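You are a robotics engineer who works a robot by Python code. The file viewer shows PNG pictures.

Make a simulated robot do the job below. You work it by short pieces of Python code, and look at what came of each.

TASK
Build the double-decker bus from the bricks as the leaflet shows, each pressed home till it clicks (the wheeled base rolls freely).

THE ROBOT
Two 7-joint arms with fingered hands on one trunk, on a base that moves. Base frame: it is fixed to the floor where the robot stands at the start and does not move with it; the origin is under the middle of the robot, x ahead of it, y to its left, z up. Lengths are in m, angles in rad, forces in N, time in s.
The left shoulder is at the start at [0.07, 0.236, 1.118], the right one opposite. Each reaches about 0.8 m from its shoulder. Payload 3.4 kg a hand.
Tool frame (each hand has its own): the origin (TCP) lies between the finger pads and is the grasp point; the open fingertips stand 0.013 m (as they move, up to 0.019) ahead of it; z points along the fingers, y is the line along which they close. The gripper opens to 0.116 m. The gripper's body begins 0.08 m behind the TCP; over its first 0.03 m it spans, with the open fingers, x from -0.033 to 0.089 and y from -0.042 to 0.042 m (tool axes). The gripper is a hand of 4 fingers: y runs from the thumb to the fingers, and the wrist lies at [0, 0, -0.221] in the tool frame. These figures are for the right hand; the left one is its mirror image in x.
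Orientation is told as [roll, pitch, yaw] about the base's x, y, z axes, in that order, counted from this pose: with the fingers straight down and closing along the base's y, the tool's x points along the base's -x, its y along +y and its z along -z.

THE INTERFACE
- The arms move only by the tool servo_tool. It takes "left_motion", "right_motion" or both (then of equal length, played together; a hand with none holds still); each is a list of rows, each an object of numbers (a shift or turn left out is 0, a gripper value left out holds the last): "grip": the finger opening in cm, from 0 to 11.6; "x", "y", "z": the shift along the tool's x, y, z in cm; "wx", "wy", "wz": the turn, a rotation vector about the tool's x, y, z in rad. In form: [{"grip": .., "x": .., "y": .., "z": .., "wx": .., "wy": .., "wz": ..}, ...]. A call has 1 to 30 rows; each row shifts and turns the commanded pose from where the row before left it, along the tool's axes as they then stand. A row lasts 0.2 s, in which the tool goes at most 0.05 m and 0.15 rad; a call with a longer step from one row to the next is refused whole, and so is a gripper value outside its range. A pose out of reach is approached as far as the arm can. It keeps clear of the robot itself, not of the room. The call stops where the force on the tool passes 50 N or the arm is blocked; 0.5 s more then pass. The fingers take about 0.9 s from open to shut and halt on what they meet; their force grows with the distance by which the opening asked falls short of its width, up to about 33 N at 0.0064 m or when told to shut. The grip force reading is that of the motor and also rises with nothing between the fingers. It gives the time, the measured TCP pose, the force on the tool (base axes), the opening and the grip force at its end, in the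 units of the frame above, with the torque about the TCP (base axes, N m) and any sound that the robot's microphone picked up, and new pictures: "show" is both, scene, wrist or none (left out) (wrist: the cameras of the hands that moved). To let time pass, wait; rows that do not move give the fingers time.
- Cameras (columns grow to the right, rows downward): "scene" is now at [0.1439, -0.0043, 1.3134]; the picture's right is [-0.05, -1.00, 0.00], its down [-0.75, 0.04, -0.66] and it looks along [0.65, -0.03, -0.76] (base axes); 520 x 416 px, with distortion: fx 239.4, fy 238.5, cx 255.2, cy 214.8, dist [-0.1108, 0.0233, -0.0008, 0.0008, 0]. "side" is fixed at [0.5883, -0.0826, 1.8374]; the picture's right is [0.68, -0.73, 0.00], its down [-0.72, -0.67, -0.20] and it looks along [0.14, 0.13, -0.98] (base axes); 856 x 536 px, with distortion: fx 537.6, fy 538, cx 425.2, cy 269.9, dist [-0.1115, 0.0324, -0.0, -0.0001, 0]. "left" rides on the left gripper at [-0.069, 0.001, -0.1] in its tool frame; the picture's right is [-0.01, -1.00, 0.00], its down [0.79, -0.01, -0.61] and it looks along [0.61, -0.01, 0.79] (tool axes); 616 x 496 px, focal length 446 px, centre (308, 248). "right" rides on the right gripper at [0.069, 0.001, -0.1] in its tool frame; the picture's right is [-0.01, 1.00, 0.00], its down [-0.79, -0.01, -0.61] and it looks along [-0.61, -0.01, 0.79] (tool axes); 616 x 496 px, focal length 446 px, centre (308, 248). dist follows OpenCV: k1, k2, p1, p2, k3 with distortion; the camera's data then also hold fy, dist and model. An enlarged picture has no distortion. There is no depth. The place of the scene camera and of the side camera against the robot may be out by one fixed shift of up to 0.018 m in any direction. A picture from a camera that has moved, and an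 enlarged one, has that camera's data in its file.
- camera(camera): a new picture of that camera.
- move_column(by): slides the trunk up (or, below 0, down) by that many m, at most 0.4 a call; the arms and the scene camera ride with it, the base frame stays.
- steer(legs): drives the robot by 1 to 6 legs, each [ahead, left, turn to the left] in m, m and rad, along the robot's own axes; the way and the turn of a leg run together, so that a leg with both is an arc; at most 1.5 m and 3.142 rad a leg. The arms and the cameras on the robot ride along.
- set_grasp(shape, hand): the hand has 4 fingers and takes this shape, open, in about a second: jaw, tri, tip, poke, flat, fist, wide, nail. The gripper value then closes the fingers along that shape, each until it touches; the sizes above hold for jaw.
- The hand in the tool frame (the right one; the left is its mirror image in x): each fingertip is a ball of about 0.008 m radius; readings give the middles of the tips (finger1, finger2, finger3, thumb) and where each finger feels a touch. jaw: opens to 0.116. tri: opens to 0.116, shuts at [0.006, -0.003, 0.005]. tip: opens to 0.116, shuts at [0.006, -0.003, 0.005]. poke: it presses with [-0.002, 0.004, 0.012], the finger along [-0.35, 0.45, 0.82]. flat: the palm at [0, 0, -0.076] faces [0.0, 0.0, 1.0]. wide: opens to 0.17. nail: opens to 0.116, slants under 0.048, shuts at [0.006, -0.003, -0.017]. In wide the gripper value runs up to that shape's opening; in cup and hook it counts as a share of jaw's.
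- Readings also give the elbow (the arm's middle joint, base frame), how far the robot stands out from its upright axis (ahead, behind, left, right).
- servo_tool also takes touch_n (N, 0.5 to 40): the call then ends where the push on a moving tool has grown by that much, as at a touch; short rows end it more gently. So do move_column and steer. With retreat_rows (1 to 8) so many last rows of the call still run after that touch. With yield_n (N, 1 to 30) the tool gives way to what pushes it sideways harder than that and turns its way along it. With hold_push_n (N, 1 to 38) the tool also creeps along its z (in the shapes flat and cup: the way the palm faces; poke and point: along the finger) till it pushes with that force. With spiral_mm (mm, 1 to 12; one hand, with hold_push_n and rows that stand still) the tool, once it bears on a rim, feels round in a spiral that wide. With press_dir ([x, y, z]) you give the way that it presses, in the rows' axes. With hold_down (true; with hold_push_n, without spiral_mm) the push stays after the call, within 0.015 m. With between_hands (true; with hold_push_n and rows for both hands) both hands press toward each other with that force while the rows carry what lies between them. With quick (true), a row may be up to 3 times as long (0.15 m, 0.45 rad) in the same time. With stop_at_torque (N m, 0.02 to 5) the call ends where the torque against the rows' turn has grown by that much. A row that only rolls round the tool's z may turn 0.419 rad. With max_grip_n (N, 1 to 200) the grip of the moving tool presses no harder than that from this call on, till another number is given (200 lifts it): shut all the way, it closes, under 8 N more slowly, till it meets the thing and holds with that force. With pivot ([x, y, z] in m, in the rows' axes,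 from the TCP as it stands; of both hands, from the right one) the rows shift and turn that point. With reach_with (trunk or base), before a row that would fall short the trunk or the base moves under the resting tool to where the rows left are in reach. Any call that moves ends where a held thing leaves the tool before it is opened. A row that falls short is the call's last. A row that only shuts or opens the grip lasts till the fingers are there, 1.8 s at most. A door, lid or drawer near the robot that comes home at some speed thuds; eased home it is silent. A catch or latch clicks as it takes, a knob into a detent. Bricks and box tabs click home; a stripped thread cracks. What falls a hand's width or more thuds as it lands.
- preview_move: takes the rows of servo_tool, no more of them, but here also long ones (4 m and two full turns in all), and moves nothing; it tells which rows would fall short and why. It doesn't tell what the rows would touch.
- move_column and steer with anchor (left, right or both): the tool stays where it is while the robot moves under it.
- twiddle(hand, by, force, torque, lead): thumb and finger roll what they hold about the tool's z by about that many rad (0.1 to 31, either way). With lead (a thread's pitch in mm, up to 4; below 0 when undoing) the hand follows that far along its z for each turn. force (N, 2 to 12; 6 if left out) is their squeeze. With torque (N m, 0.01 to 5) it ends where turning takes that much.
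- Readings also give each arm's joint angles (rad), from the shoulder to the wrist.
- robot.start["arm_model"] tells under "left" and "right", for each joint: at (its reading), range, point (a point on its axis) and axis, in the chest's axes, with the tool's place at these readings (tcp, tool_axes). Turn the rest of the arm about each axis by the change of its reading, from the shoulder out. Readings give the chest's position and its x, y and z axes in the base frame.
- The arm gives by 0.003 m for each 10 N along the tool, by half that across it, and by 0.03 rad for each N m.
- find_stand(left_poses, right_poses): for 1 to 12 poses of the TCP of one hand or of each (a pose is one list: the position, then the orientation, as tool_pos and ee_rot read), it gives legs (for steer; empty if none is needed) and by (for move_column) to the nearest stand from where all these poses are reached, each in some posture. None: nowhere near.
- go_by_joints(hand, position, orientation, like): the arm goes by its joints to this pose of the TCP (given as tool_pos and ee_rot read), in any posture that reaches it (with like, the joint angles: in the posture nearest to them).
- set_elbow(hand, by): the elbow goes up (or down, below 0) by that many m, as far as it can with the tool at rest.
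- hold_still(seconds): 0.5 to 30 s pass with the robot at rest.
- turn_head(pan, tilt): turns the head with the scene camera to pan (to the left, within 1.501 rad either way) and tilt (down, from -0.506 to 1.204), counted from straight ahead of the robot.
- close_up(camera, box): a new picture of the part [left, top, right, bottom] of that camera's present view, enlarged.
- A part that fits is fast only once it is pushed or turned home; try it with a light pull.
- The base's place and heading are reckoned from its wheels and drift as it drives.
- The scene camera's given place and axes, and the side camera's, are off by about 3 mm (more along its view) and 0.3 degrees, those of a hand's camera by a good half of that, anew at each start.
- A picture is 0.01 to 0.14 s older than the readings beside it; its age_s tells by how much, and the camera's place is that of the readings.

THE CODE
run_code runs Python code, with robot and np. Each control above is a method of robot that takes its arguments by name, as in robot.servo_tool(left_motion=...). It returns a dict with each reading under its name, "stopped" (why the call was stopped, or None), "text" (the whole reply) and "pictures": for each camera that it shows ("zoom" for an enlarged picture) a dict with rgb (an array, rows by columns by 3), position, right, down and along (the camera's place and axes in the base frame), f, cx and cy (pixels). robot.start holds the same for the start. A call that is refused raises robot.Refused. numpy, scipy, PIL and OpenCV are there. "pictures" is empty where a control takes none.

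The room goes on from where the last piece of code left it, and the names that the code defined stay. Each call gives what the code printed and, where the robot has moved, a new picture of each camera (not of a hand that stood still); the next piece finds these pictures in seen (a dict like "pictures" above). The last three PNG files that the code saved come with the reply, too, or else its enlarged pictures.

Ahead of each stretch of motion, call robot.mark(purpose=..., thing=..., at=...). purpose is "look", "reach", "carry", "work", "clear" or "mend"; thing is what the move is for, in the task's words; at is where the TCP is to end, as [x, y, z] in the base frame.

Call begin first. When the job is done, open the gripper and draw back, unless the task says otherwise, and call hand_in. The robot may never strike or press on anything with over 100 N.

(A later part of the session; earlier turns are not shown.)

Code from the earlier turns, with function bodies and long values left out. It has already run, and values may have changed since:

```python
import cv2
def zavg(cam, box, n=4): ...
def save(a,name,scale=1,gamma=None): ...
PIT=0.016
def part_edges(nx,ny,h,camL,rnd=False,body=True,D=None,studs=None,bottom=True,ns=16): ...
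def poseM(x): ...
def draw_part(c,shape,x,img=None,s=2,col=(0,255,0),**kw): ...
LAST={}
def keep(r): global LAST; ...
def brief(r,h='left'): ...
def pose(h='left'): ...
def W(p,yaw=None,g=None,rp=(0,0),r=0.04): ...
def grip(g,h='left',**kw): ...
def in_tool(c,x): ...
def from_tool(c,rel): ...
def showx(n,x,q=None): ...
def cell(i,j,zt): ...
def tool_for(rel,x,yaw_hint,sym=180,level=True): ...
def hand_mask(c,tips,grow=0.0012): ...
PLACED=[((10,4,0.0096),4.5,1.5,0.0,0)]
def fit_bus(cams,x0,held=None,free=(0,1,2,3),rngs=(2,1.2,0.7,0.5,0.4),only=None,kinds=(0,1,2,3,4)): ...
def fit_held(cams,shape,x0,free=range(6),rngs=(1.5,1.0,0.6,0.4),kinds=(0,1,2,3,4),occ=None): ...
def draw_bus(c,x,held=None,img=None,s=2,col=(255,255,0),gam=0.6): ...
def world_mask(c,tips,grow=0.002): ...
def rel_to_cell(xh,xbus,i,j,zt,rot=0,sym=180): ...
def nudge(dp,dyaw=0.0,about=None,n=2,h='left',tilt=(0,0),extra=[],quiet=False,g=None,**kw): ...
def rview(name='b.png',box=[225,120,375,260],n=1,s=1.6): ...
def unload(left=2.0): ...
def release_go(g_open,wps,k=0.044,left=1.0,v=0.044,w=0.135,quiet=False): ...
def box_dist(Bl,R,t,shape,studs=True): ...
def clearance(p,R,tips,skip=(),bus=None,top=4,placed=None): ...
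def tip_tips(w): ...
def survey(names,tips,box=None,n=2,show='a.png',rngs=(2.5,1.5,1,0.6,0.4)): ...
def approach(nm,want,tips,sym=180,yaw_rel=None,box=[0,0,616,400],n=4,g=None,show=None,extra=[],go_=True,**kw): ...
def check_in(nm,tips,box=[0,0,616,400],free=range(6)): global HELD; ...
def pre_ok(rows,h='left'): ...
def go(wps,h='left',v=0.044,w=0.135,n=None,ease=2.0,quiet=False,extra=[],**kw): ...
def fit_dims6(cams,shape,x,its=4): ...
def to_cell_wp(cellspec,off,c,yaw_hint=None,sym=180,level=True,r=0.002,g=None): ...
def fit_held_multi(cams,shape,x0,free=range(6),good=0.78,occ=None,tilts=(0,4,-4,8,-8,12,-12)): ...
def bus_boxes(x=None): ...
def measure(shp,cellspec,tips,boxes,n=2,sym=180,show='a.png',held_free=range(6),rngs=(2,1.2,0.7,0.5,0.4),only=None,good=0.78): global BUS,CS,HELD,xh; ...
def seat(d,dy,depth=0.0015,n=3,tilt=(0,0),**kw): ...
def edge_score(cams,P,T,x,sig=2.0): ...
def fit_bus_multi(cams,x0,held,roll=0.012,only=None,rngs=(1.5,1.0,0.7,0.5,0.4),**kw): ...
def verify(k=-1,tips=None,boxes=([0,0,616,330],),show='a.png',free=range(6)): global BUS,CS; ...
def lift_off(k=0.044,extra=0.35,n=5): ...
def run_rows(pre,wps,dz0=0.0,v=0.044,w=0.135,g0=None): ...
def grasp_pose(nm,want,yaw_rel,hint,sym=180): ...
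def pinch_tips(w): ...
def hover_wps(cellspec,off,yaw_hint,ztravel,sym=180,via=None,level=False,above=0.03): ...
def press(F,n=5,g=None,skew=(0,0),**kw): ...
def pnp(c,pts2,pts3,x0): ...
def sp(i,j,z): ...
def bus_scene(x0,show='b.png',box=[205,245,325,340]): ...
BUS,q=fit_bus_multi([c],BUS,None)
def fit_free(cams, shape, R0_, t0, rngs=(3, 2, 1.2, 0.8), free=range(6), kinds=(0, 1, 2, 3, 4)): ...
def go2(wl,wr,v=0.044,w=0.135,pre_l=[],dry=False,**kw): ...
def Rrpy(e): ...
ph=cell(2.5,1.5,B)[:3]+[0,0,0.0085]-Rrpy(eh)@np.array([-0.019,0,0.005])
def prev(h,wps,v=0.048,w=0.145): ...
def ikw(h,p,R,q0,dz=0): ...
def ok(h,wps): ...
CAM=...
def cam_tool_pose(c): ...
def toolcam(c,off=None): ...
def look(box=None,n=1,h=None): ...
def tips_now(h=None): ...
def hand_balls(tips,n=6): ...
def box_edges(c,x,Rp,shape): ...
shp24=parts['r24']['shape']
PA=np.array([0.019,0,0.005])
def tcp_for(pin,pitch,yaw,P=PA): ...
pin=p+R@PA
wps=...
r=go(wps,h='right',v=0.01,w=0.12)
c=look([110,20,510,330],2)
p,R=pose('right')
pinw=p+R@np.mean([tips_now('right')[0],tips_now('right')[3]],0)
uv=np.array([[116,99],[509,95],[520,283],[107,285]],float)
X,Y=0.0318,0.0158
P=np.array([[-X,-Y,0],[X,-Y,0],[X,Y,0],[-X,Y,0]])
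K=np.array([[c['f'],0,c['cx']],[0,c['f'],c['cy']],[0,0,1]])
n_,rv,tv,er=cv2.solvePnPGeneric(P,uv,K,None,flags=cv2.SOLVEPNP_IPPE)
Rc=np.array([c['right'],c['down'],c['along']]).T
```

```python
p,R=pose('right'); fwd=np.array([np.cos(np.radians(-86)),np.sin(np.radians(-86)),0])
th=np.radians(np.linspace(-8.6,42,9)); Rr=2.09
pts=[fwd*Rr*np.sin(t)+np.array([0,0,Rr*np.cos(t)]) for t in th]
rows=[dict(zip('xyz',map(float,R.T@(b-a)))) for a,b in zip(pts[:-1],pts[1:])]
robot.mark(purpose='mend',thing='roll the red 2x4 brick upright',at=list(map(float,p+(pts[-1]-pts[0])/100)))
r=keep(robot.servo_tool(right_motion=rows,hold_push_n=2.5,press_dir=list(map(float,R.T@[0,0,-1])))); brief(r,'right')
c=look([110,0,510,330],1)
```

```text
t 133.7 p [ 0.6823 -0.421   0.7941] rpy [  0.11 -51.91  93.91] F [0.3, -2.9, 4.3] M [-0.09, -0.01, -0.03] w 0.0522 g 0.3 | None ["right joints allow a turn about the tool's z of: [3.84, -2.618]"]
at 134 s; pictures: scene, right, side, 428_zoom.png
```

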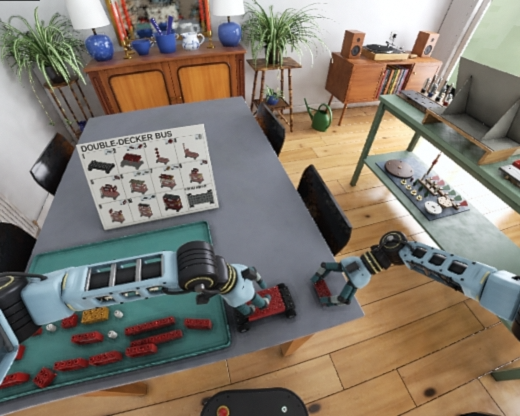

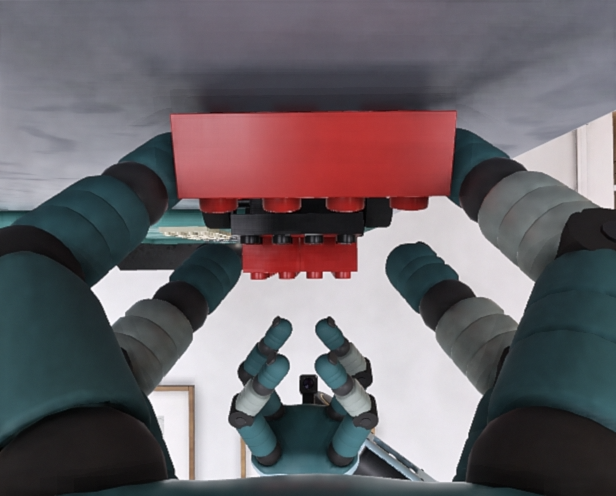

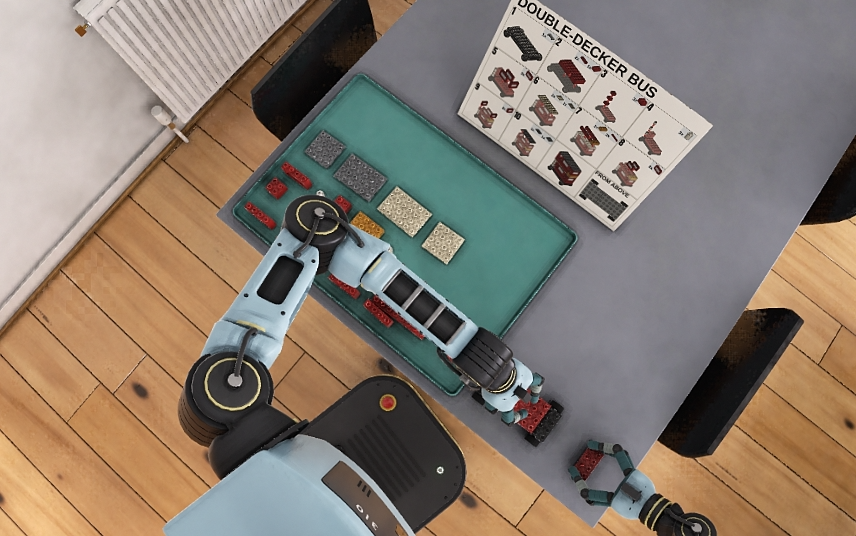

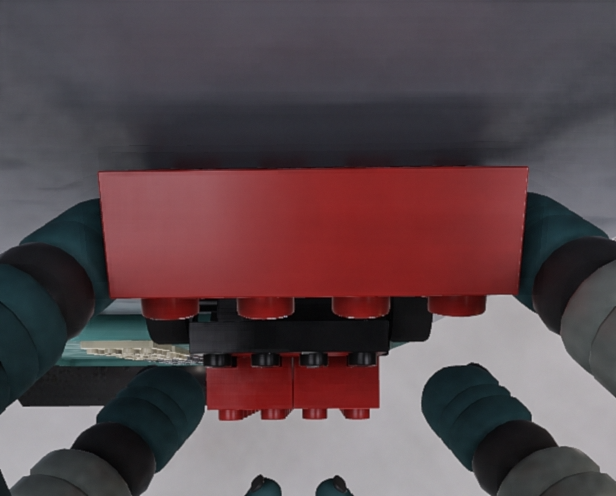

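```python
uv=np.array([[99,172],[528,167],[518,293],[111,298]],float)
X,Y=0.0318,0.0096
P=np.array([[-X,-Y,0],[X,-Y,0],[X,Y,0],[-X,Y,0]])
K=np.array([[c['f'],0,c['cx']],[0,c['f'],c['cy']],[0,0,1]])
n_,rv,tv,er=cv2.solvePnPGeneric(P,uv,K,None,flags=cv2.SOLVEPNP_IPPE)
Rc=np.array([c['right'],c['down'],c['along']]).T
Rw=Rc@cv2.Rodrigues(rv[0])[0]; tw=c['position']+Rc@tv[0].ravel(); Wp=P@Rw.T+tw; print(er,Wp.round(4),Rw.round(3))
mid=Wp[:2].mean(0); nrm=np.cross(Rw[:,0],Rw[:,1]); nrm*=np.sign(nrm[1]); edge=mid+nrm*0.0316; print('edge',edge)
ctr=edge+fwd*0.0158; ctr[2]=0.758+0.0192; print(ctr)
PB=np.array([-0.019,0,0.005])
tg=tcp_for(np.r_[ctr[:2],ctr[2]+0.004],0,94,PB)
robot.mark(purpose='mend',thing='let the red 2x4 brick settle, then grip it upright',at=list(map(float,tg)))
r=nudge([0,0,0.0015],n=2,h='right',g=7.6,quiet=True)
p,R=pose('right'); pin=p+R@PA
r=go([W(tcp_for(pin+[0,-0.010,0.006],-35,94),94,7.8,rp=(0,-35),r=0.01),W(tg,94,7.8)],h='right',v=0.02,w=0.135)
```

```text
[[1.72458982]
 [3.99661515]] [[ 0.7151 -0.443   0.7699]
 [ 0.6517 -0.4476  0.7698]
 [ 0.6511 -0.4396  0.7873]
 [ 0.7145 -0.435   0.7873]] [[-0.997 -0.031 -0.065]
 [-0.072  0.416  0.906]
 [-0.001  0.909 -0.418]]
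edge [ 0.68134004 -0.41662907  0.75664915]
[ 0.68244219 -0.43239058  0.7772    ]
t 137.1 p [ 0.6833 -0.4495  0.7865] rpy [-6.000e-02 -3.400e-01  9.368e+01] F [-0.1, -0.1, -0.4] M [-0.04, -0.01, 0.01] w 0.0781 g 0.0 | None ["right joints allow a turn about the tool's z of: [2.269, -3.84]"]
   err mm [-0.47  1.84  0.3 ] rows 9
at 137 s; pictures: scene, right, side
```

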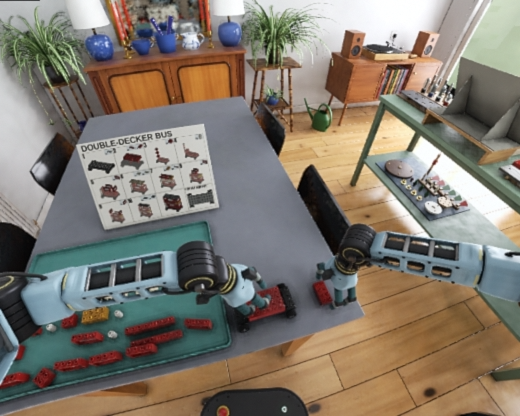

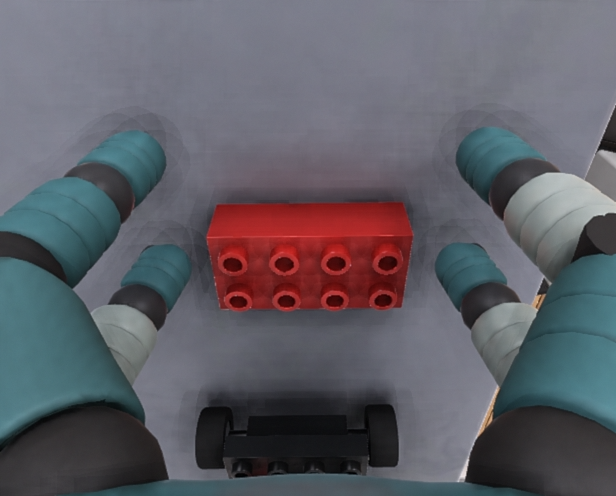

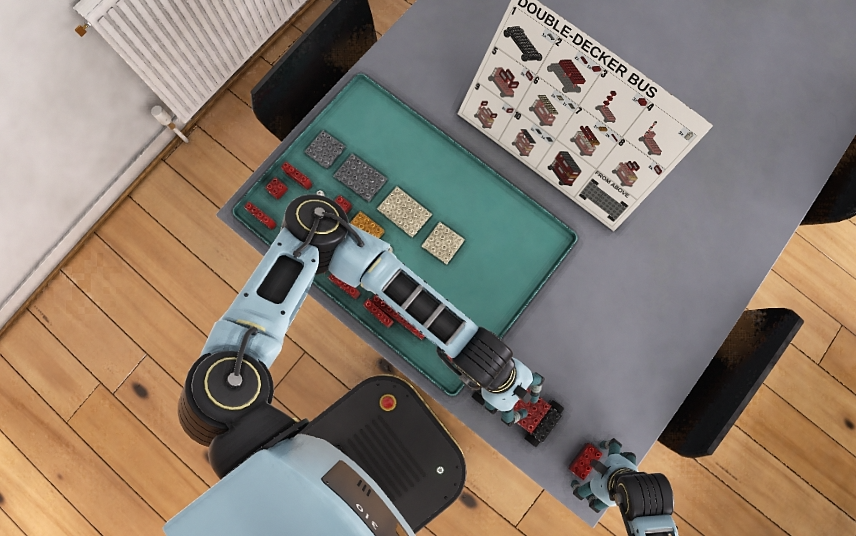

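```python
c=look([170,160,450,350],2); c['mask']=hand_mask(c,tips_now())
xb,q=fit_held_multi([c],shp24,np.r_[ctr,np.radians(4),0,0],free=(0,1,2,3)); showx('brick',xb,q)
print(in_tool(c,xb)[0]*1000)
save(draw_part(c,shp24,xb,s=1.5),'a.png')
print(PLACED)
```

```text
brick [ 682.83 -429.35  774.01] yaw 3.37 tilt -3.99 -0.26 {'n': 465, 'inl': 0.68, 'med': 0.093, 'sd': [0.07, 0.22, 0.27, 0.19]}
[-21.78813029  -0.72083902  13.75979635]
[((10, 4, 0.0096), 4.5, 1.5, 0.0, 0), ((6, 2, 0.0192), 4.5, 2.5, 0.0192, 0), ((6, 2, 0.0192), 4.5, 0.5, 0.0192, 0)]
at 137 s; pictures: a.png
```

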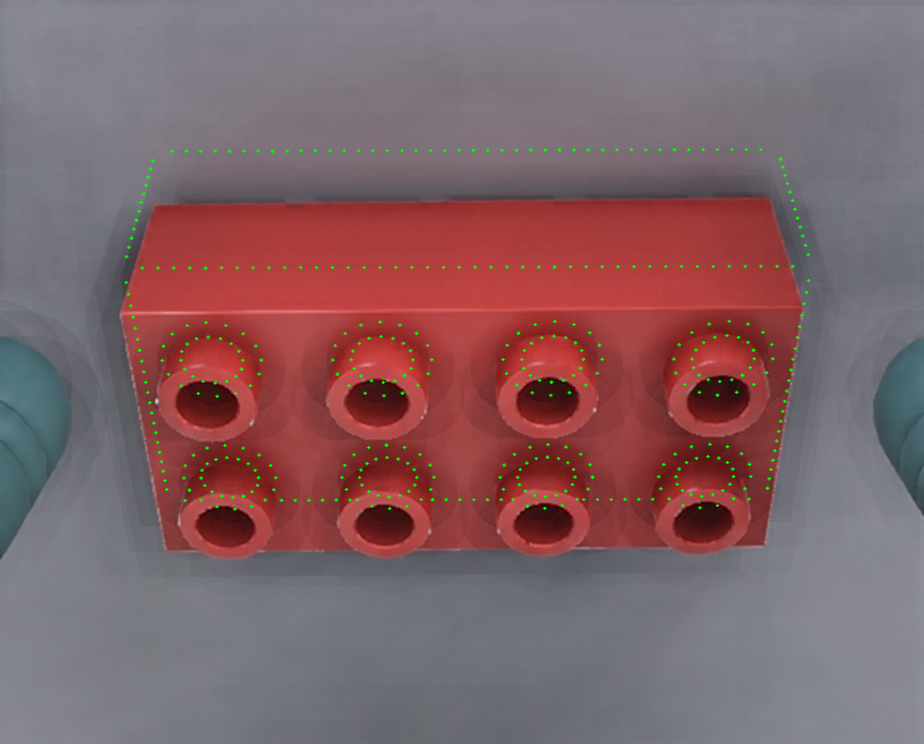

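```python
def fit_flat(cams,shape,x0,rng=0.007,step=0.001,dyaw=(0,),free=(0,1,2,3),occ=None,good=0.85,ntry=5):
    x0=np.array(x0,float); R,t=poseM(x0); E=[part_edges(shape[0],shape[1],shape[2],R.T@(c['position']-t),len(shape)>3,ns=24) for c in cams]; S_=[]
    for dy_ in dyaw:
      for a in np.arange(-rng,rng+1e-6,step):
        for b in np.arange(-rng,rng+1e-6,step):
            y=x0.copy(); y[:2]+=[a,b]; y[3]+=np.radians(dy_); S_.append((edge_score(cams,[e[0] for e in E],[e[1] for e in E],y),y))
    S_.sort(key=lambda s:-s[0]); tried=[]; best=None
    for s,y in S_:
        if any(np.linalg.norm(y[:3]-t[:3])<0.0019 and abs(y[3]-t[3])<0.05 for t in tried): continue
        tried.append(y); x_,q=fit_held(cams,shape,y,free=free,rngs=(1.2,0.8,0.5,0.4),occ=occ)
        if best is None or q['inl']>best[1]['inl']: best=(x_,q)
        if q['inl']>good or len(tried)>=ntry: break
    return best
xb,q=fit_flat([c],shp24,np.r_[ctr,np.radians(4),0,0]); showx('brick',xb,q)
print(in_tool(c,xb)[0]*1000)
save(draw_part(c,shp24,xb,s=1.5),'a.png')
```

```text
brick [ 683.03 -425.51  776.64] yaw 3.93 tilt 0.00 0.00 {'n': 557, 'inl': 0.93, 'med': 0.054, 'sd': [0.03, 0.11, 0.13, 0.09]}
[-25.61526328  -1.1632322   11.13403565]
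at 137 s; pictures: a.png
```

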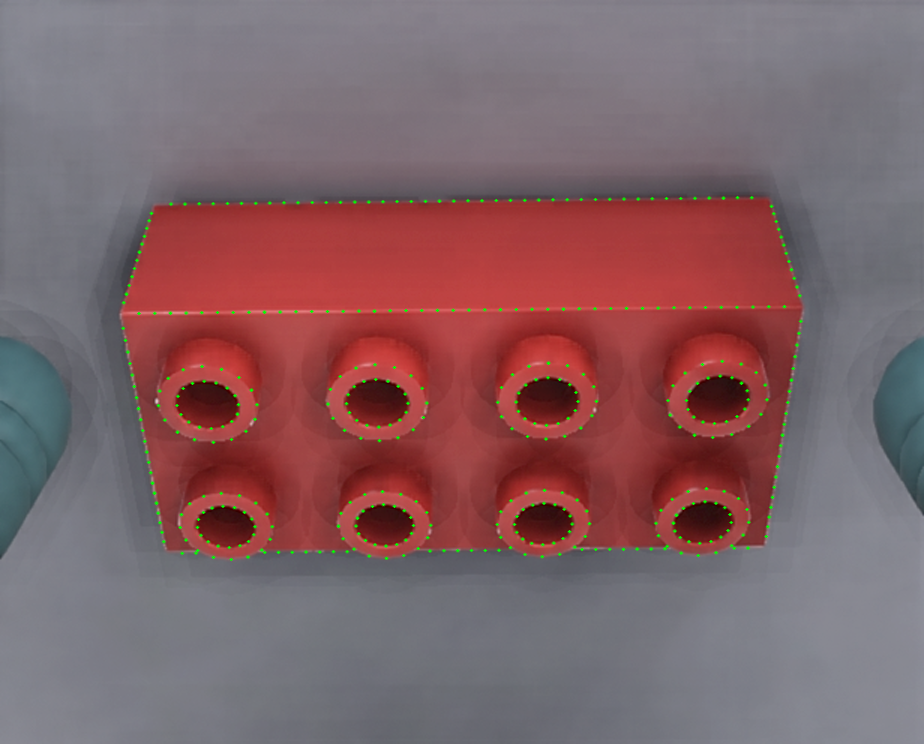

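```python
p,R=pose('right'); rel=in_tool(c,xb); d=R@(rel[0]-np.array([-0.019,0,-0.0005]))
robot.mark(purpose='reach',thing='red 2x4 brick',at=list(map(float,p+d)))
r=nudge(d,0.2,n=3,h='right',g=7.2)
r=grip(5.2,'right',max_grip_n=8)
c=look([170,160,450,350],2); c['mask']=hand_mask(c,tips_now())
xh,q=fit_held_multi([c],shp24,xb); showx('brick',xh,q); HELD=in_tool(c,xh); print(HELD[0]*1000)
save(draw_part(c,shp24,xh,s=1.2),'a.png')
```

```text
t 138.3 p [ 0.6836 -0.4435  0.7742] rpy [ 0.11 -0.34 94.19] F [0.7, 0.9, 0.7] M [-0.05, 0.0, -0.02] w 0.0719 g 0.1 | None ["right joints allow a turn about the tool's z of: [2.269, -3.84]"]
t 139.8 p [ 0.6842 -0.4439  0.7759] rpy [ 6.000e-02 -2.900e-01  9.408e+01] F [-0.1, -1.1, 1.5] M [-0.03, 0.02, 0.0] w 0.0541 g 0.1 | None ['left_mean force: [-0.01, 0.1, 0.02]', "right joints allow a turn about the tool's z of: [2.269, -3.84]"]
   tips [[0.0195, 0.0325, 0.0039], [-0.0193, 0.0375, 0.0039], [-0.0191, -0.0378, 0.0044], [0.0192, -0.0344, 0.0051]]
brick [ 682.82 -424.27  776.57] yaw 3.94 tilt -0.19 0.11 {'n': 497, 'inl': 0.95, 'med': 0.063, 'sd': [0.03, 0.13, 0.14, 0.2, 0.21, 0.23]}
[-19.26534822  -0.26042815   0.07644754]
at 140 s; pictures: scene, right, side, a.png
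```

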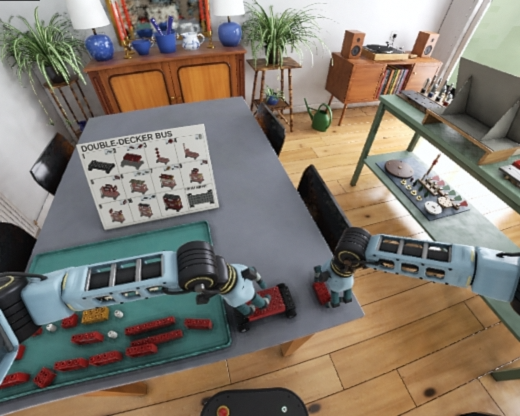

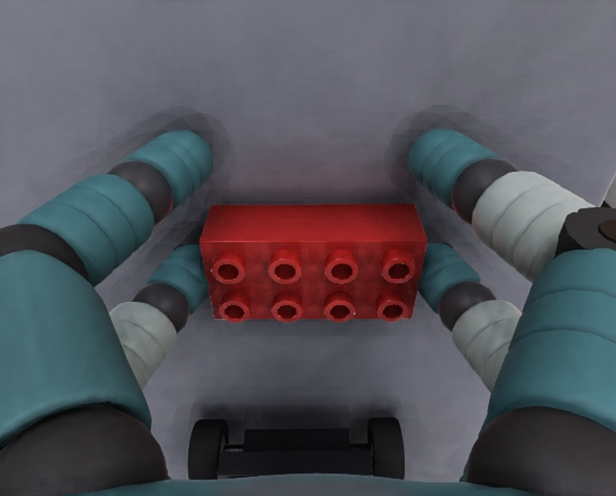

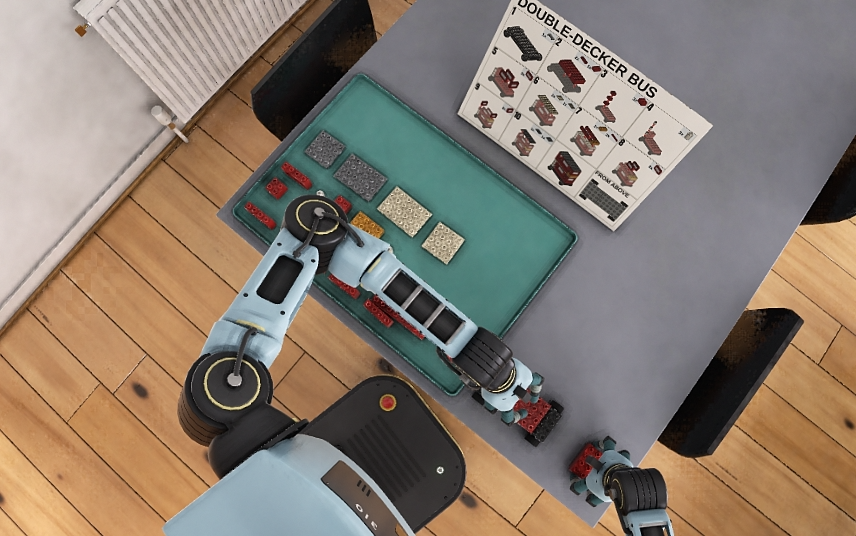

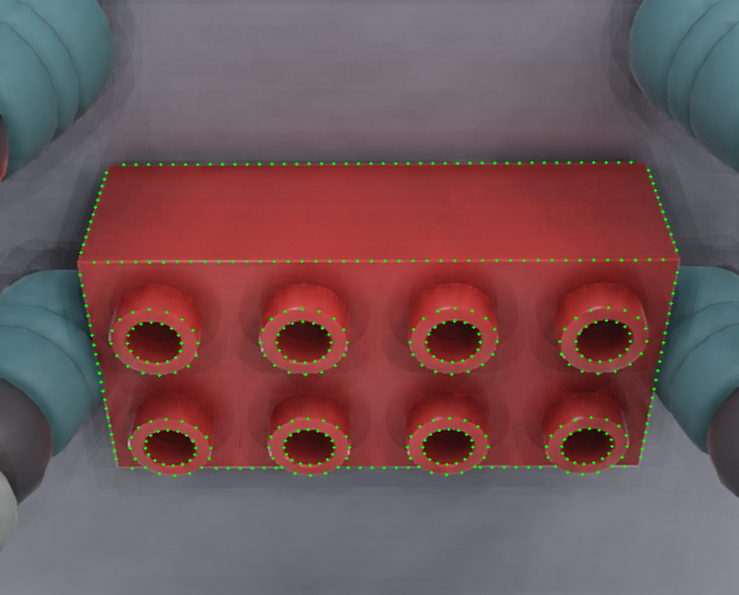

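```python
cl=look([130,0,490,290],2,h='left'); cl['mask']=hand_mask(cl,tips_now('left'))
xB,q=fit_bus_multi([cl],BUS,None); showx('bus',xB,q); showx('old',BUS); BUS=xB
save(draw_bus(cl,BUS,s=1.4),'a.png')
print(tips_now('left'), CAM, ph)
pl,Rl=pose('left'); pc,Rc=cam_tool_pose(cl); print(pl,pc)
tl=np.array(tips_now('left')); Rb,tb=poseM(BUS)
print(((pc+tl@Rc.T-tb)@Rb/PIT+[4.5,1.5,0]).round(2), ((pc+tl@Rc.T-tb)[:,2]*1000).round(1))
```

```text
bus [ 676.7  -256.93  788.19] yaw -85.51 tilt 0.00 0.00 {'n': 673, 'inl': 0.86, 'med': 0.084, 'sd': [0.04, 0.12, 0.12, 0.07]}
old [ 676.82 -254.39  787.92] yaw -85.26 tilt 0.00 0.00 
[[-0.019, 0.0166, 0.0041], [0.0191, 0.0162, 0.004], [0.0191, -0.016, 0.0038], [-0.0193, -0.0161, 0.0049]] {'left': {'p': array([-0.069,  0.001, -0.1  ]), 'a': array([ 0.60749856, -0.00599999,  0.79429812]), 'r': array([-9.51236510e-03, -9.99954718e-01, -2.78190243e-04]), 'off': array([-0.0023, -0.0026,  0.    ]), 'C': array([[-9.51236510e-03,  7.94263819e-01,  6.07498560e-01],
       [-9.99954718e-01, -7.38665352e-03, -5.99998578e-03],
       [-2.78190243e-04, -6.07528125e-01,  7.94298118e-01]])}, 'right': {'p': array([ 0.069,  0.001, -0.1  ]), 'a': array([-0.60749856, -0.00599999,  0.79429812]), 'r': array([-9.51236510e-03,  9.99954718e-01,  2.78190243e-04]), 'off': array([ 0.0015, -0.0019,  0.    ]), 'C': array([[-9.51236510e-03, -7.94263819e-01, -6.07498560e-01],
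       [ 9.99954718e-01, -7.38665352e-03, -5.99998578e-03],
       [ 2.78190243e-04, -6.07528125e-01,  7.94298118e-01]])}} [ 0.67538972 -0.23640012  0.82944845]
[ 0.6758 -0.2364  0.8691] [ 0.67624533 -0.23738108  0.86784736]
[[2.38 0.52 4.17]
 [4.45 0.56 5.35]
 [4.43 2.58 5.36]
 [2.37 2.56 4.11]] [66.8 85.6 85.7 65.8]
at 140 s; pictures: a.png
```

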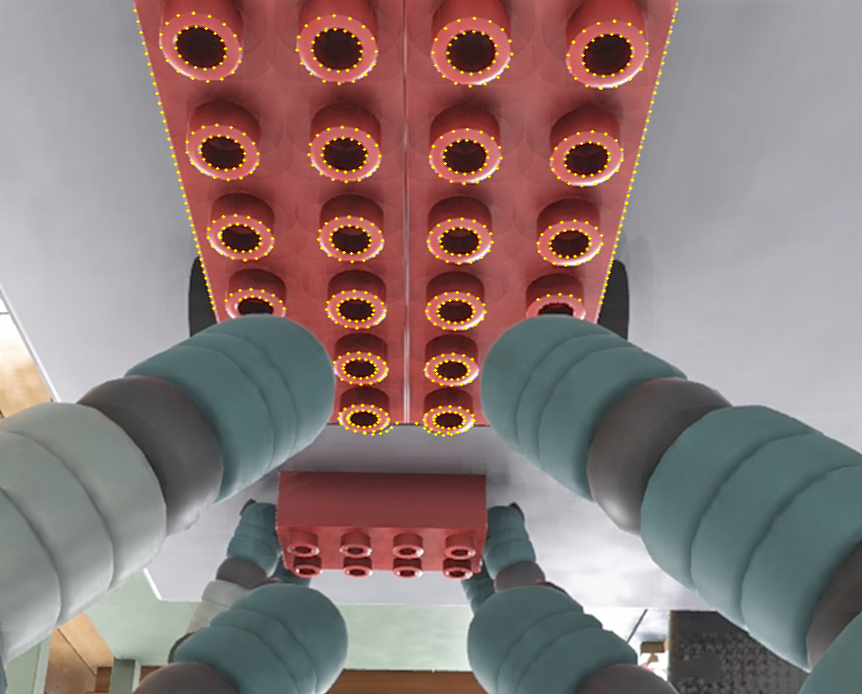

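```python
low=(pc+tl[[0,3]]@Rc.T).mean(0); tgt=cell(2.5,1.5,0.0192+0.0088+0.003)[:3]; dl=tgt-low; print(dl*1000)
x=cell(8.5,1.5,0.0192); x[3]+=np.pi/2; x[:3]+=poseM(BUS)[0]@np.array([0.006,0,0.010])
pt,e,_=tool_for(HELD,x,94,180,True); print(pt,e)
p0,_=pose('right')
wr=[W([p0[0],p0[1]+0.01,pt[2]+0.006],r=0.025),W(pt+[0,-0.012,0.004],e[2],rp=e[:2],r=0.008),W(pt,e[2],rp=e[:2])]
wl=[W(pc+dl+[0,0,0.012],95,rp=(0,29.6),r=0.004),W(pc+dl,95,rp=(0,29.6))]
robot.mark(purpose='carry',thing='red 2x4 brick to the front of the bus (left hand to hold the base)',at=list(map(float,pt)))
r=go2(wl,wr,v=0.022)
cl=look([130,0,490,290],2,h='left'); cl['mask']=hand_mask(cl,tips_now('left'))
xB,q=fit_bus_multi([cl],BUS,None); showx('bus',xB,q)
pc,Rc=cam_tool_pose(cl); tl=np.array(tips_now('left')); Rb,tb=poseM(xB)
print(((pc+tl@Rc.T-tb)@Rb/PIT+[4.5,1.5,0]).round(2), ((pc+tl@Rc.T-tb)[:,2]*1000).round(1))
save(draw_bus(cl,xB,s=1.2),'a.png')
```

```text
[ -0.53555187  -2.00750118 -35.29237715]
[ 0.68350105 -0.34593587  0.8173101 ] [-4.74794463e-02 -4.79002939e-01  9.46879866e+01]
t 141.7 p [ 0.6762 -0.2383  0.8341] rpy [-0.46 29.74 94.77] F [0.2, 0.5, 7.7] M [0.08, -0.03, 0.03] w 0.0167 g 0.0 | None ['left_touch: [[-0.0227, 0.0169, 0.0128], -, -, [-0.0226, -0.0178, 0.013]]', "left joints allow a turn about the tool's z of: [5.934, -2.269]", "right joints allow a turn about the tool's z of: [2.094, -4.014]"]
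   err mm [0.49 1.09 1.55]
t 141.7 p [ 0.6827 -0.3448  0.8166] rpy [-6.00e-02 -2.30e-01  9.46e+01] F [0.1, 0.2, -0.5] M [0.02, 0.0, 0.0] w 0.0524 g 0.0 | None ['left_touch: [[-0.0227, 0.0169, 0.0128], -, -, [-0.0226, -0.0178, 0.013]]', "left joints allow a turn about the tool's z of: [5.934, -2.269]", "right joints allow a turn about the tool's z of: [2.094, -4.014]"]
   err mm [-0.8   1.14 -0.71]
bus [ 677.01 -259.73  789.06] yaw -85.46 tilt 0.00 0.00 {'n': 759, 'inl': 0.75, 'med': 0.103, 'sd': [0.04, 0.09, 0.07, 0.06]}
[[2.38 0.53 2.03]
 [4.45 0.56 3.22]
 [4.43 2.57 3.24]
 [2.41 2.62 2.1 ]] [32.5 51.4 51.8 33.6]
at 142 s; pictures: scene, right, left, side, a.png
```

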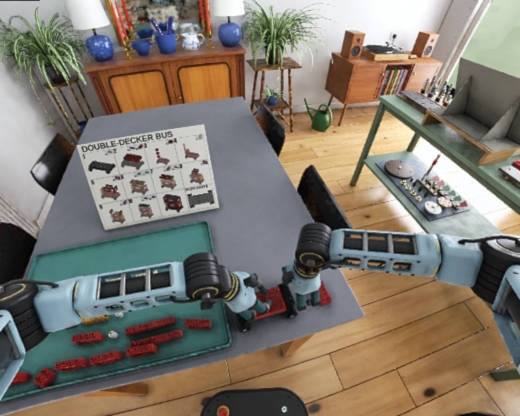

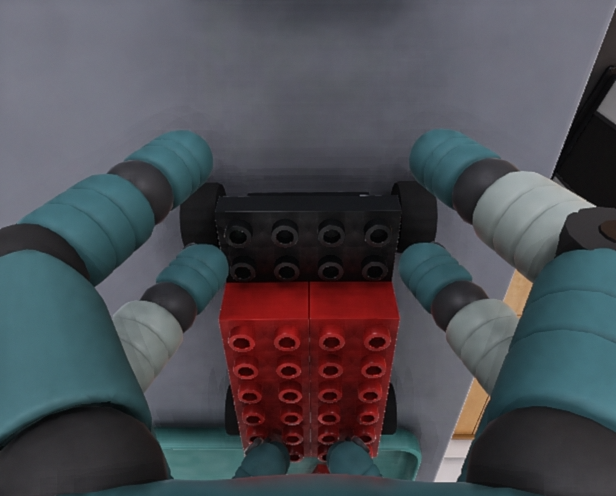

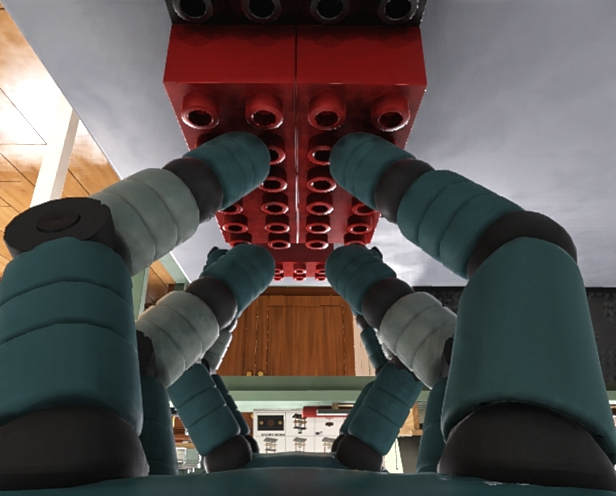

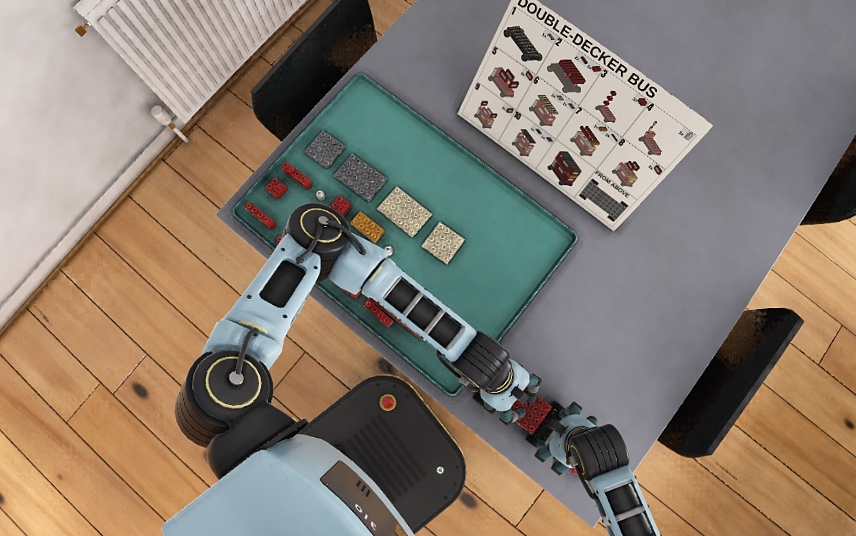

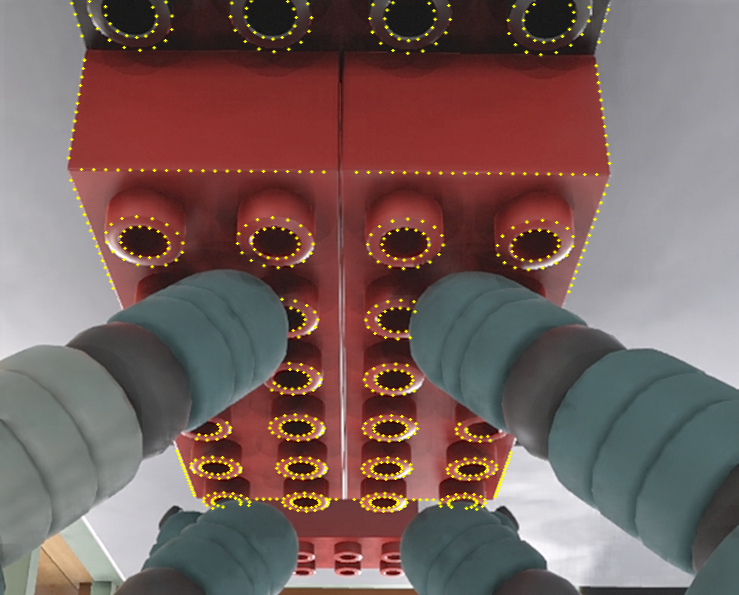

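```python
print(LAST['text'])
z=zavg('scene',[280,265,360,329],2); save(z['rgb'],'s.png',1.2)
cl2=look([240,230,370,334],2,h='left'); save(draw_part(cl2,shp24,xh,s=1.2),'a.png')
```

```text
time: 141.7
left_tool_pos: [0.6762, -0.2383, 0.8341]
left_ee_rot: [-0.008, 0.519, 1.654]
left_ft_force: [0.2, 0.5, 7.7]
left_moment: [0.08, -0.03, 0.03]
left_gripper_width: 0.0167
left_grasp_force: 0.0
left_shape: tip
left_fingertips: [[-0.019, 0.0166, 0.0041], [0.0191, 0.0162, 0.004], [0.0191, -0.016, 0.0038], [-0.018, -0.0168, 0.0036]]
left_touch: [[-0.0227, 0.0169, 0.0128], -, -, [-0.0226, -0.0178, 0.013]]
left_joint angles: [0.881, 0.607, -1.487, 1.946, -2.225, 0.965, 1.583]
left_elbow: [0.6168, 0.166, 1.0706]
right_tool_pos: [0.6827, -0.3448, 0.8166]
right_ee_rot: [-0.001, -0.004, 1.651]
right_ft_force: [0.1, 0.2, -0.5]
right_moment: [0.02, 0.0, 0.0]
right_gripper_width: 0.0524
right_grasp_force: 0.0
right_shape: jaw
right_fingertips: [[0.0195, 0.0325, 0.0039], [-0.0194, 0.0352, 0.0039], [-0.0194, -0.0356, 0.0041], [0.0192, -0.0344, 0.0051]]
right_joint angles: [1.143, 0.721, -1.667, 1.871, -2.0, 1.312, 0.988]
right_elbow: [0.5185, -0.5869, 1.1276]
left joints allow a turn about the tool's z of: [5.934, -2.269]
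right joints allow a turn about the tool's z of: [2.094, -4.014]
trunk travel left (down, up): [-0.727, 0.213]
robot x, y, heading: [0.3099, -0.1594, -0.15]
stands out: [0.469, 0.263, 0.429, 0.459]
chest position: [0.3112, -0.1556, 1.2211]
chest axes: [[0.9884, -0.1516, -0.0019], [0.1516, 0.9884, 0.0002], [0.0019, -0.0005, 1.0]]
head pan, tilt: [-0.047, 0.853]
at 142 s; pictures: s.png, a.png
```

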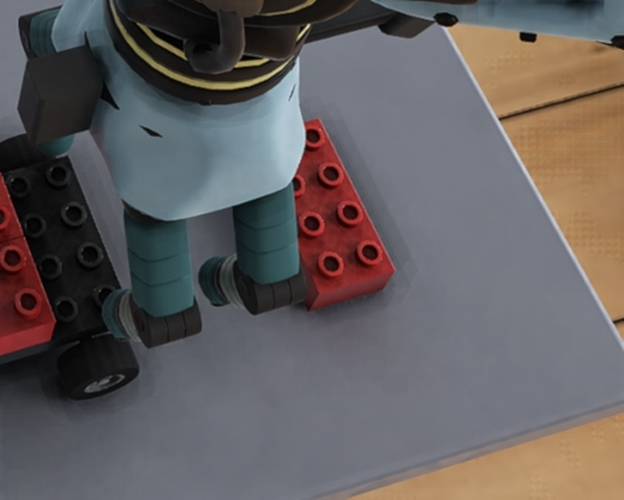

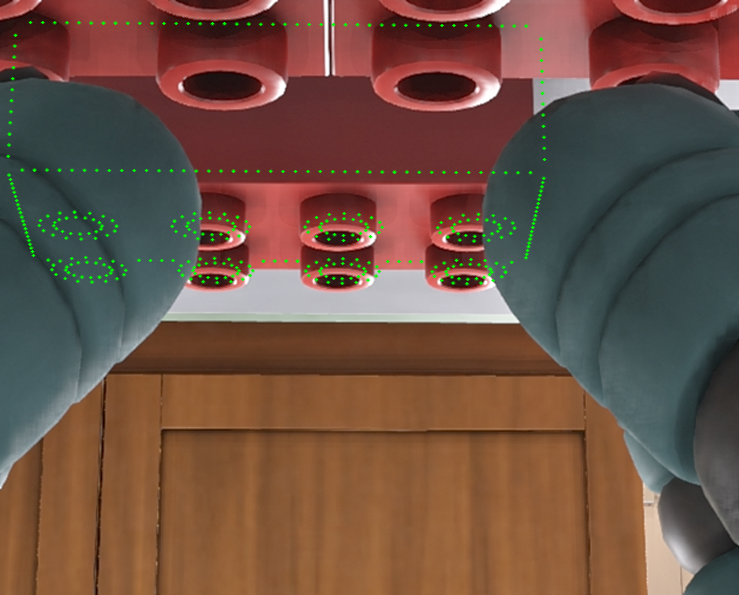

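```python
robot.mark(purpose='mend',thing='red 2x4 brick left on the table: grip it again',at=[0.6842,-0.445,0.774])
r=go([W([0.6842,-0.435,0.812],94.1,7.4,r=0.02),W([0.6842,-0.4455,0.784],94.1,7.4)],h='right',v=0.035)
c=look([170,160,450,350],2); c['mask']=hand_mask(c,tips_now())
xb,q=fit_flat([c],shp24,np.r_[xh[:4],0,0]); showx('brick',xb,q); rel=in_tool(c,xb); print(rel[0]*1000)
save(draw_part(c,shp24,xb,s=1.2),'a.png'); brief(r,'left')
```

```text
t 143.5 p [ 0.6839 -0.4468  0.7835] rpy [-0.34 -0.11 94.08] F [-0.6, 0.4, -0.1] M [-0.02, 0.02, 0.0] w 0.0726 g 0.1 | None ['left_touch: [[-0.0226, 0.0167, 0.0129], -, -, [-0.0217, -0.0173, 0.014]]', "right joints allow a turn about the tool's z of: [2.269, -3.84]"]
   err mm [-0.3 -1.3 -0.5] rows 6
brick [ 683.96 -421.31  776.46] yaw 4.05 tilt 0.00 0.00 {'n': 554, 'inl': 0.95, 'med': 0.06, 'sd': [0.03, 0.11, 0.12, 0.09]}
[-23.25683693  -0.56846328   6.92174543]
t 143.5 p [ 0.676  -0.2386  0.8341] rpy [-0.17 29.74 94.88] F [-0.8, 0.2, 7.3] M [0.07, 0.07, 0.04] w 0.017 g 0.1 | None ['left_touch: [[-0.0226, 0.0167, 0.0129], -, -, [-0.0217, -0.0173, 0.014]]', "right joints allow a turn about the tool's z of: [2.269, -3.84]"]
at 143 s; pictures: scene, right, side, a.png
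```

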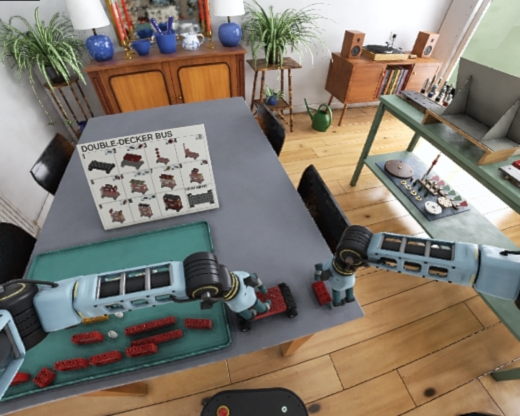

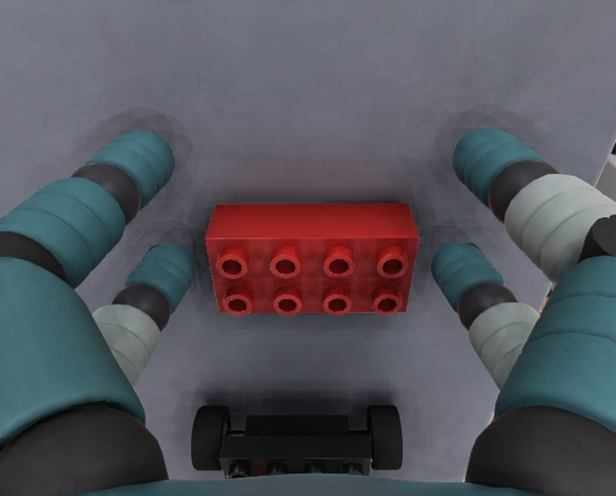

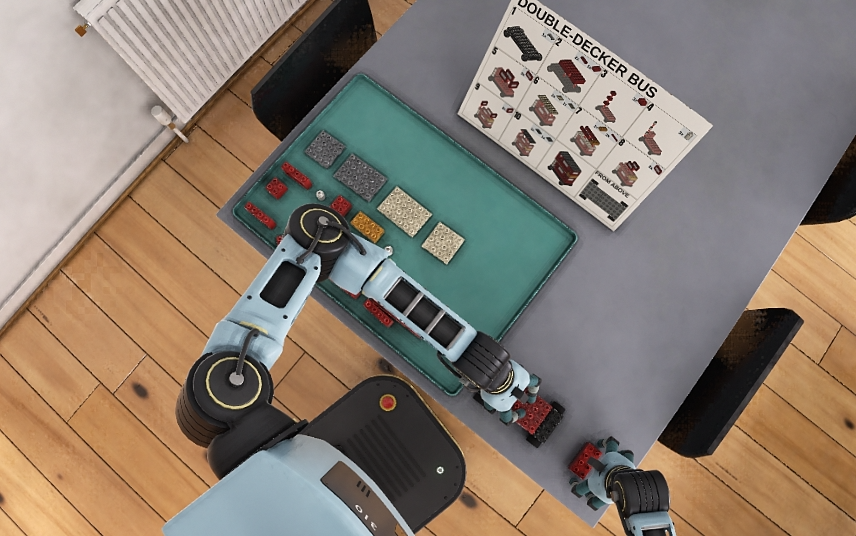

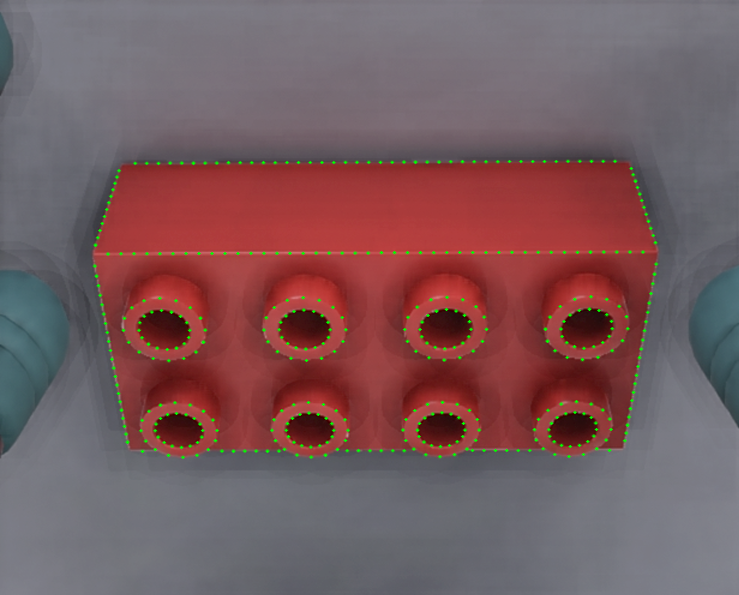

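```python
p,R=pose('right'); d=R@(rel[0]-np.array([-0.019,0,-0.0025]))
robot.mark(purpose='reach',thing='red 2x4 brick',at=list(map(float,p+d)))
r=nudge(d,0.0,n=3,h='right')
r=grip(3.6,'right',max_grip_n=10); print(r.get('right_touch'))
c=look([170,160,450,350],2); c['mask']=hand_mask(c,tips_now())
xh,q=fit_held_multi([c],shp24,xb); showx('brick',xh,q); HELD=in_tool(c,xh); print(HELD[0]*1000)
```

```text
t 144.6 p [ 0.6836 -0.441   0.775 ] rpy [-0.23 -0.11 94.08] F [0.1, 0.0, -0.8] M [0.0, 0.02, -0.03] w 0.0726 g 0.0 | None ['left_touch: [[-0.023, 0.017, 0.0133], -, -, [-0.0225, -0.0169, 0.0131]]', "right joints allow a turn about the tool's z of: [2.269, -3.84]"]
t 146.4 p [ 0.6855 -0.4422  0.7766] rpy [-0.29 -0.29 94.02] F [-0.3, -1.1, 9.1] M [0.16, 0.0, 0.0] w 0.042 g 0.1 | None ['left_mean force: [-0.52, 0.21, 6.64]', "right joints allow a turn about the tool's z of: [2.269, -3.84]"]
   tips [[0.0187, 0.025, 0.0042], [-0.0192, 0.0351, 0.0049], [-0.0187, -0.0357, 0.0051], [0.018, -0.0261, 0.0038]]
None
brick [ 683.56 -423.58  777.19] yaw 4.04 tilt 0.18 0.13 {'n': 464, 'inl': 0.95, 'med': 0.056, 'sd': [0.03, 0.12, 0.13, 0.2, 0.22, 0.24]}
[-18.4883195   -0.30873755   0.30319708]
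at 147 s; pictures: scene, right, side, 459_zoom.png, 460_zoom.png
```

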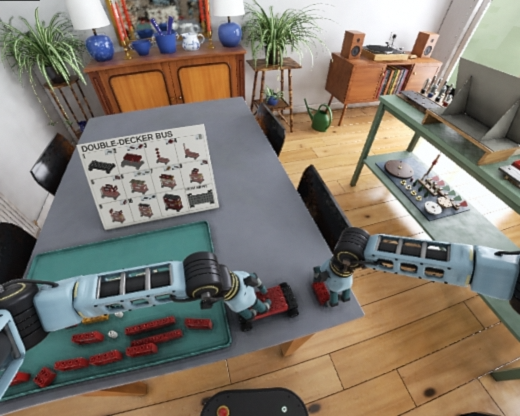

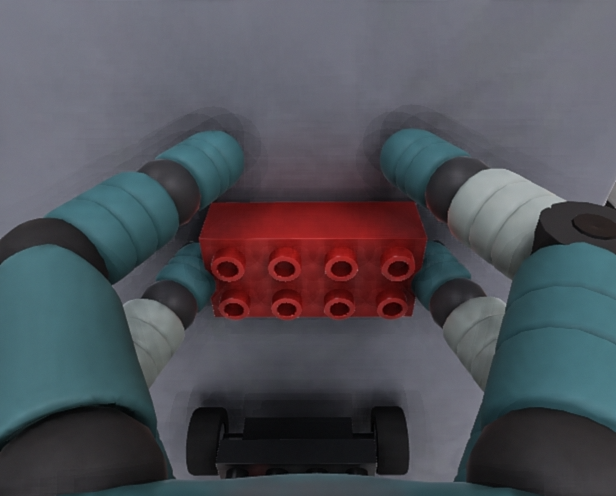

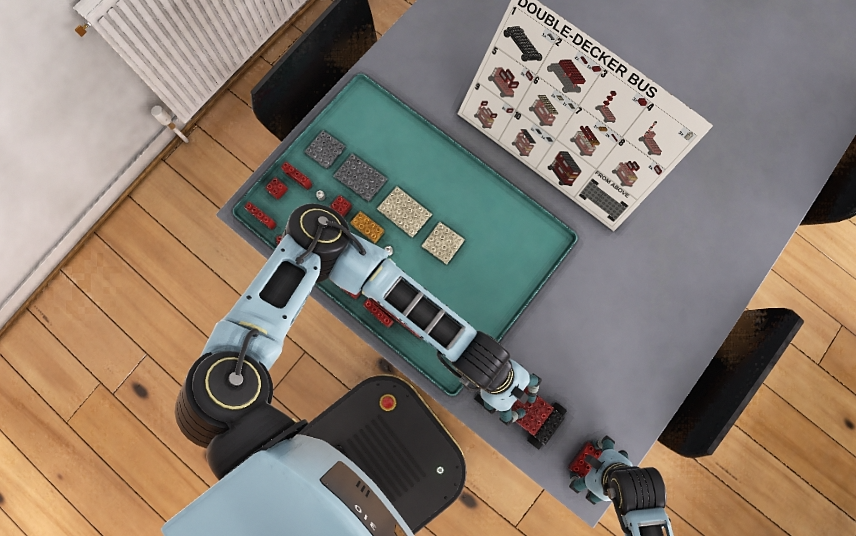

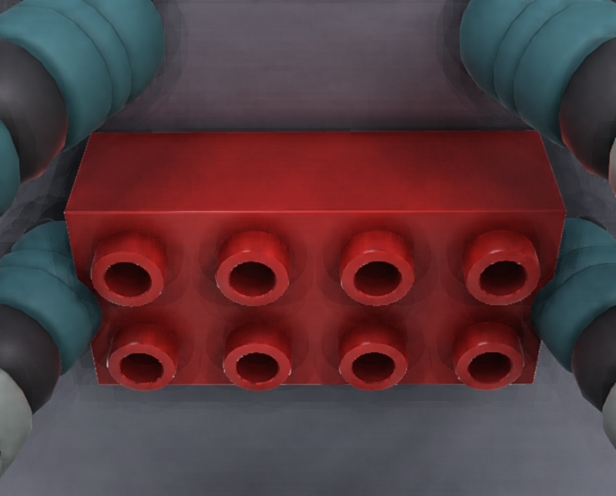

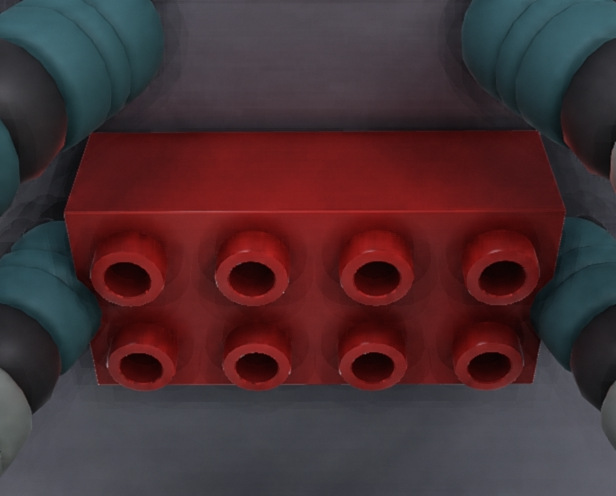

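```python
BUS[1]=-0.2597
x=cell(8.5,1.5,0.0192); x[3]+=np.pi/2; x[:3]+=poseM(BUS)[0]@np.array([0.006,0,0.010])
pt,e,_=tool_for(HELD,x,94,180,True); p0,_=pose('right')
robot.mark(purpose='carry',thing='red 2x4 brick to the front of the bus',at=list(map(float,pt)))
r=go([W(p0+[0,0,0.012],r=0.004),W([p0[0],p0[1]+0.006,0.80])],h='right',v=0.008)
c=look([170,160,450,350],1); c['mask']=hand_mask(c,tips_now())
xh,q=fit_held_multi([c],shp24,from_tool(c,HELD)); showx('brick',xh,q); print(tips_now())
assert q['inl']>0.75 and xh[2]>0.79
HELD=in_tool(c,xh); print(HELD[0]*1000); pt,e,_=tool_for(HELD,x,94,180,True); print(pt,e)
r=go([W([p0[0],p0[1]+0.04,pt[2]+0.008],r=0.02),W(pt+[0,-0.012,0.004],e[2],rp=e[:2],r=0.008),W(pt,e[2],rp=e[:2])],h='right',v=0.022)
```

```text
t 148.7 p [ 0.6847 -0.4365  0.7968] rpy [0.000e+00 6.000e-02 9.402e+01] F [-1.5, -0.1, 0.0] M [-0.03, 0.01, -0.04] w 0.0409 g 0.0 | None ['left_touch: [[-0.0223, 0.0166, 0.0133], -, -, [-0.0227, -0.0178, 0.0119]]', "right joints allow a turn about the tool's z of: [2.269, -3.84]"]
   err mm [-0.8 -0.3 -3.2] rows 6
brick [ 684.3  -417.35  797.42] yaw 4.09 tilt -0.54 0.26 {'n': 459, 'inl': 0.98, 'med': 0.063, 'sd': [0.03, 0.12, 0.14, 0.2, 0.23, 0.25]}
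[[0.0191, 0.0256, 0.0044], [-0.0197, 0.0346, 0.0058], [-0.0191, -0.034, 0.0053], [0.018, -0.0261, 0.0038]]
[-18.77622733  -0.41262211   1.2278728 ]
[ 0.68325343 -0.34824257  0.81850389] [-0.22305499 -0.35787641 94.52957754]
t 150.6 p [ 0.6845 -0.3471  0.8187] rpy [-0.17 -0.29 94.6 ] F [0.6, -0.4, 0.2] M [-0.02, -0.02, -0.02] w 0.0409 g 0.0 | None ['left_touch: [[-0.0228, 0.0169, 0.0129], -, -, [-0.0234, -0.0171, 0.013]]', "right joints allow a turn about the tool's z of: [2.094, -4.014]"]
   err mm [1.25 1.14 0.2 ] rows 7
at 151 s; pictures: scene, right, side, 464_zoom.png
```

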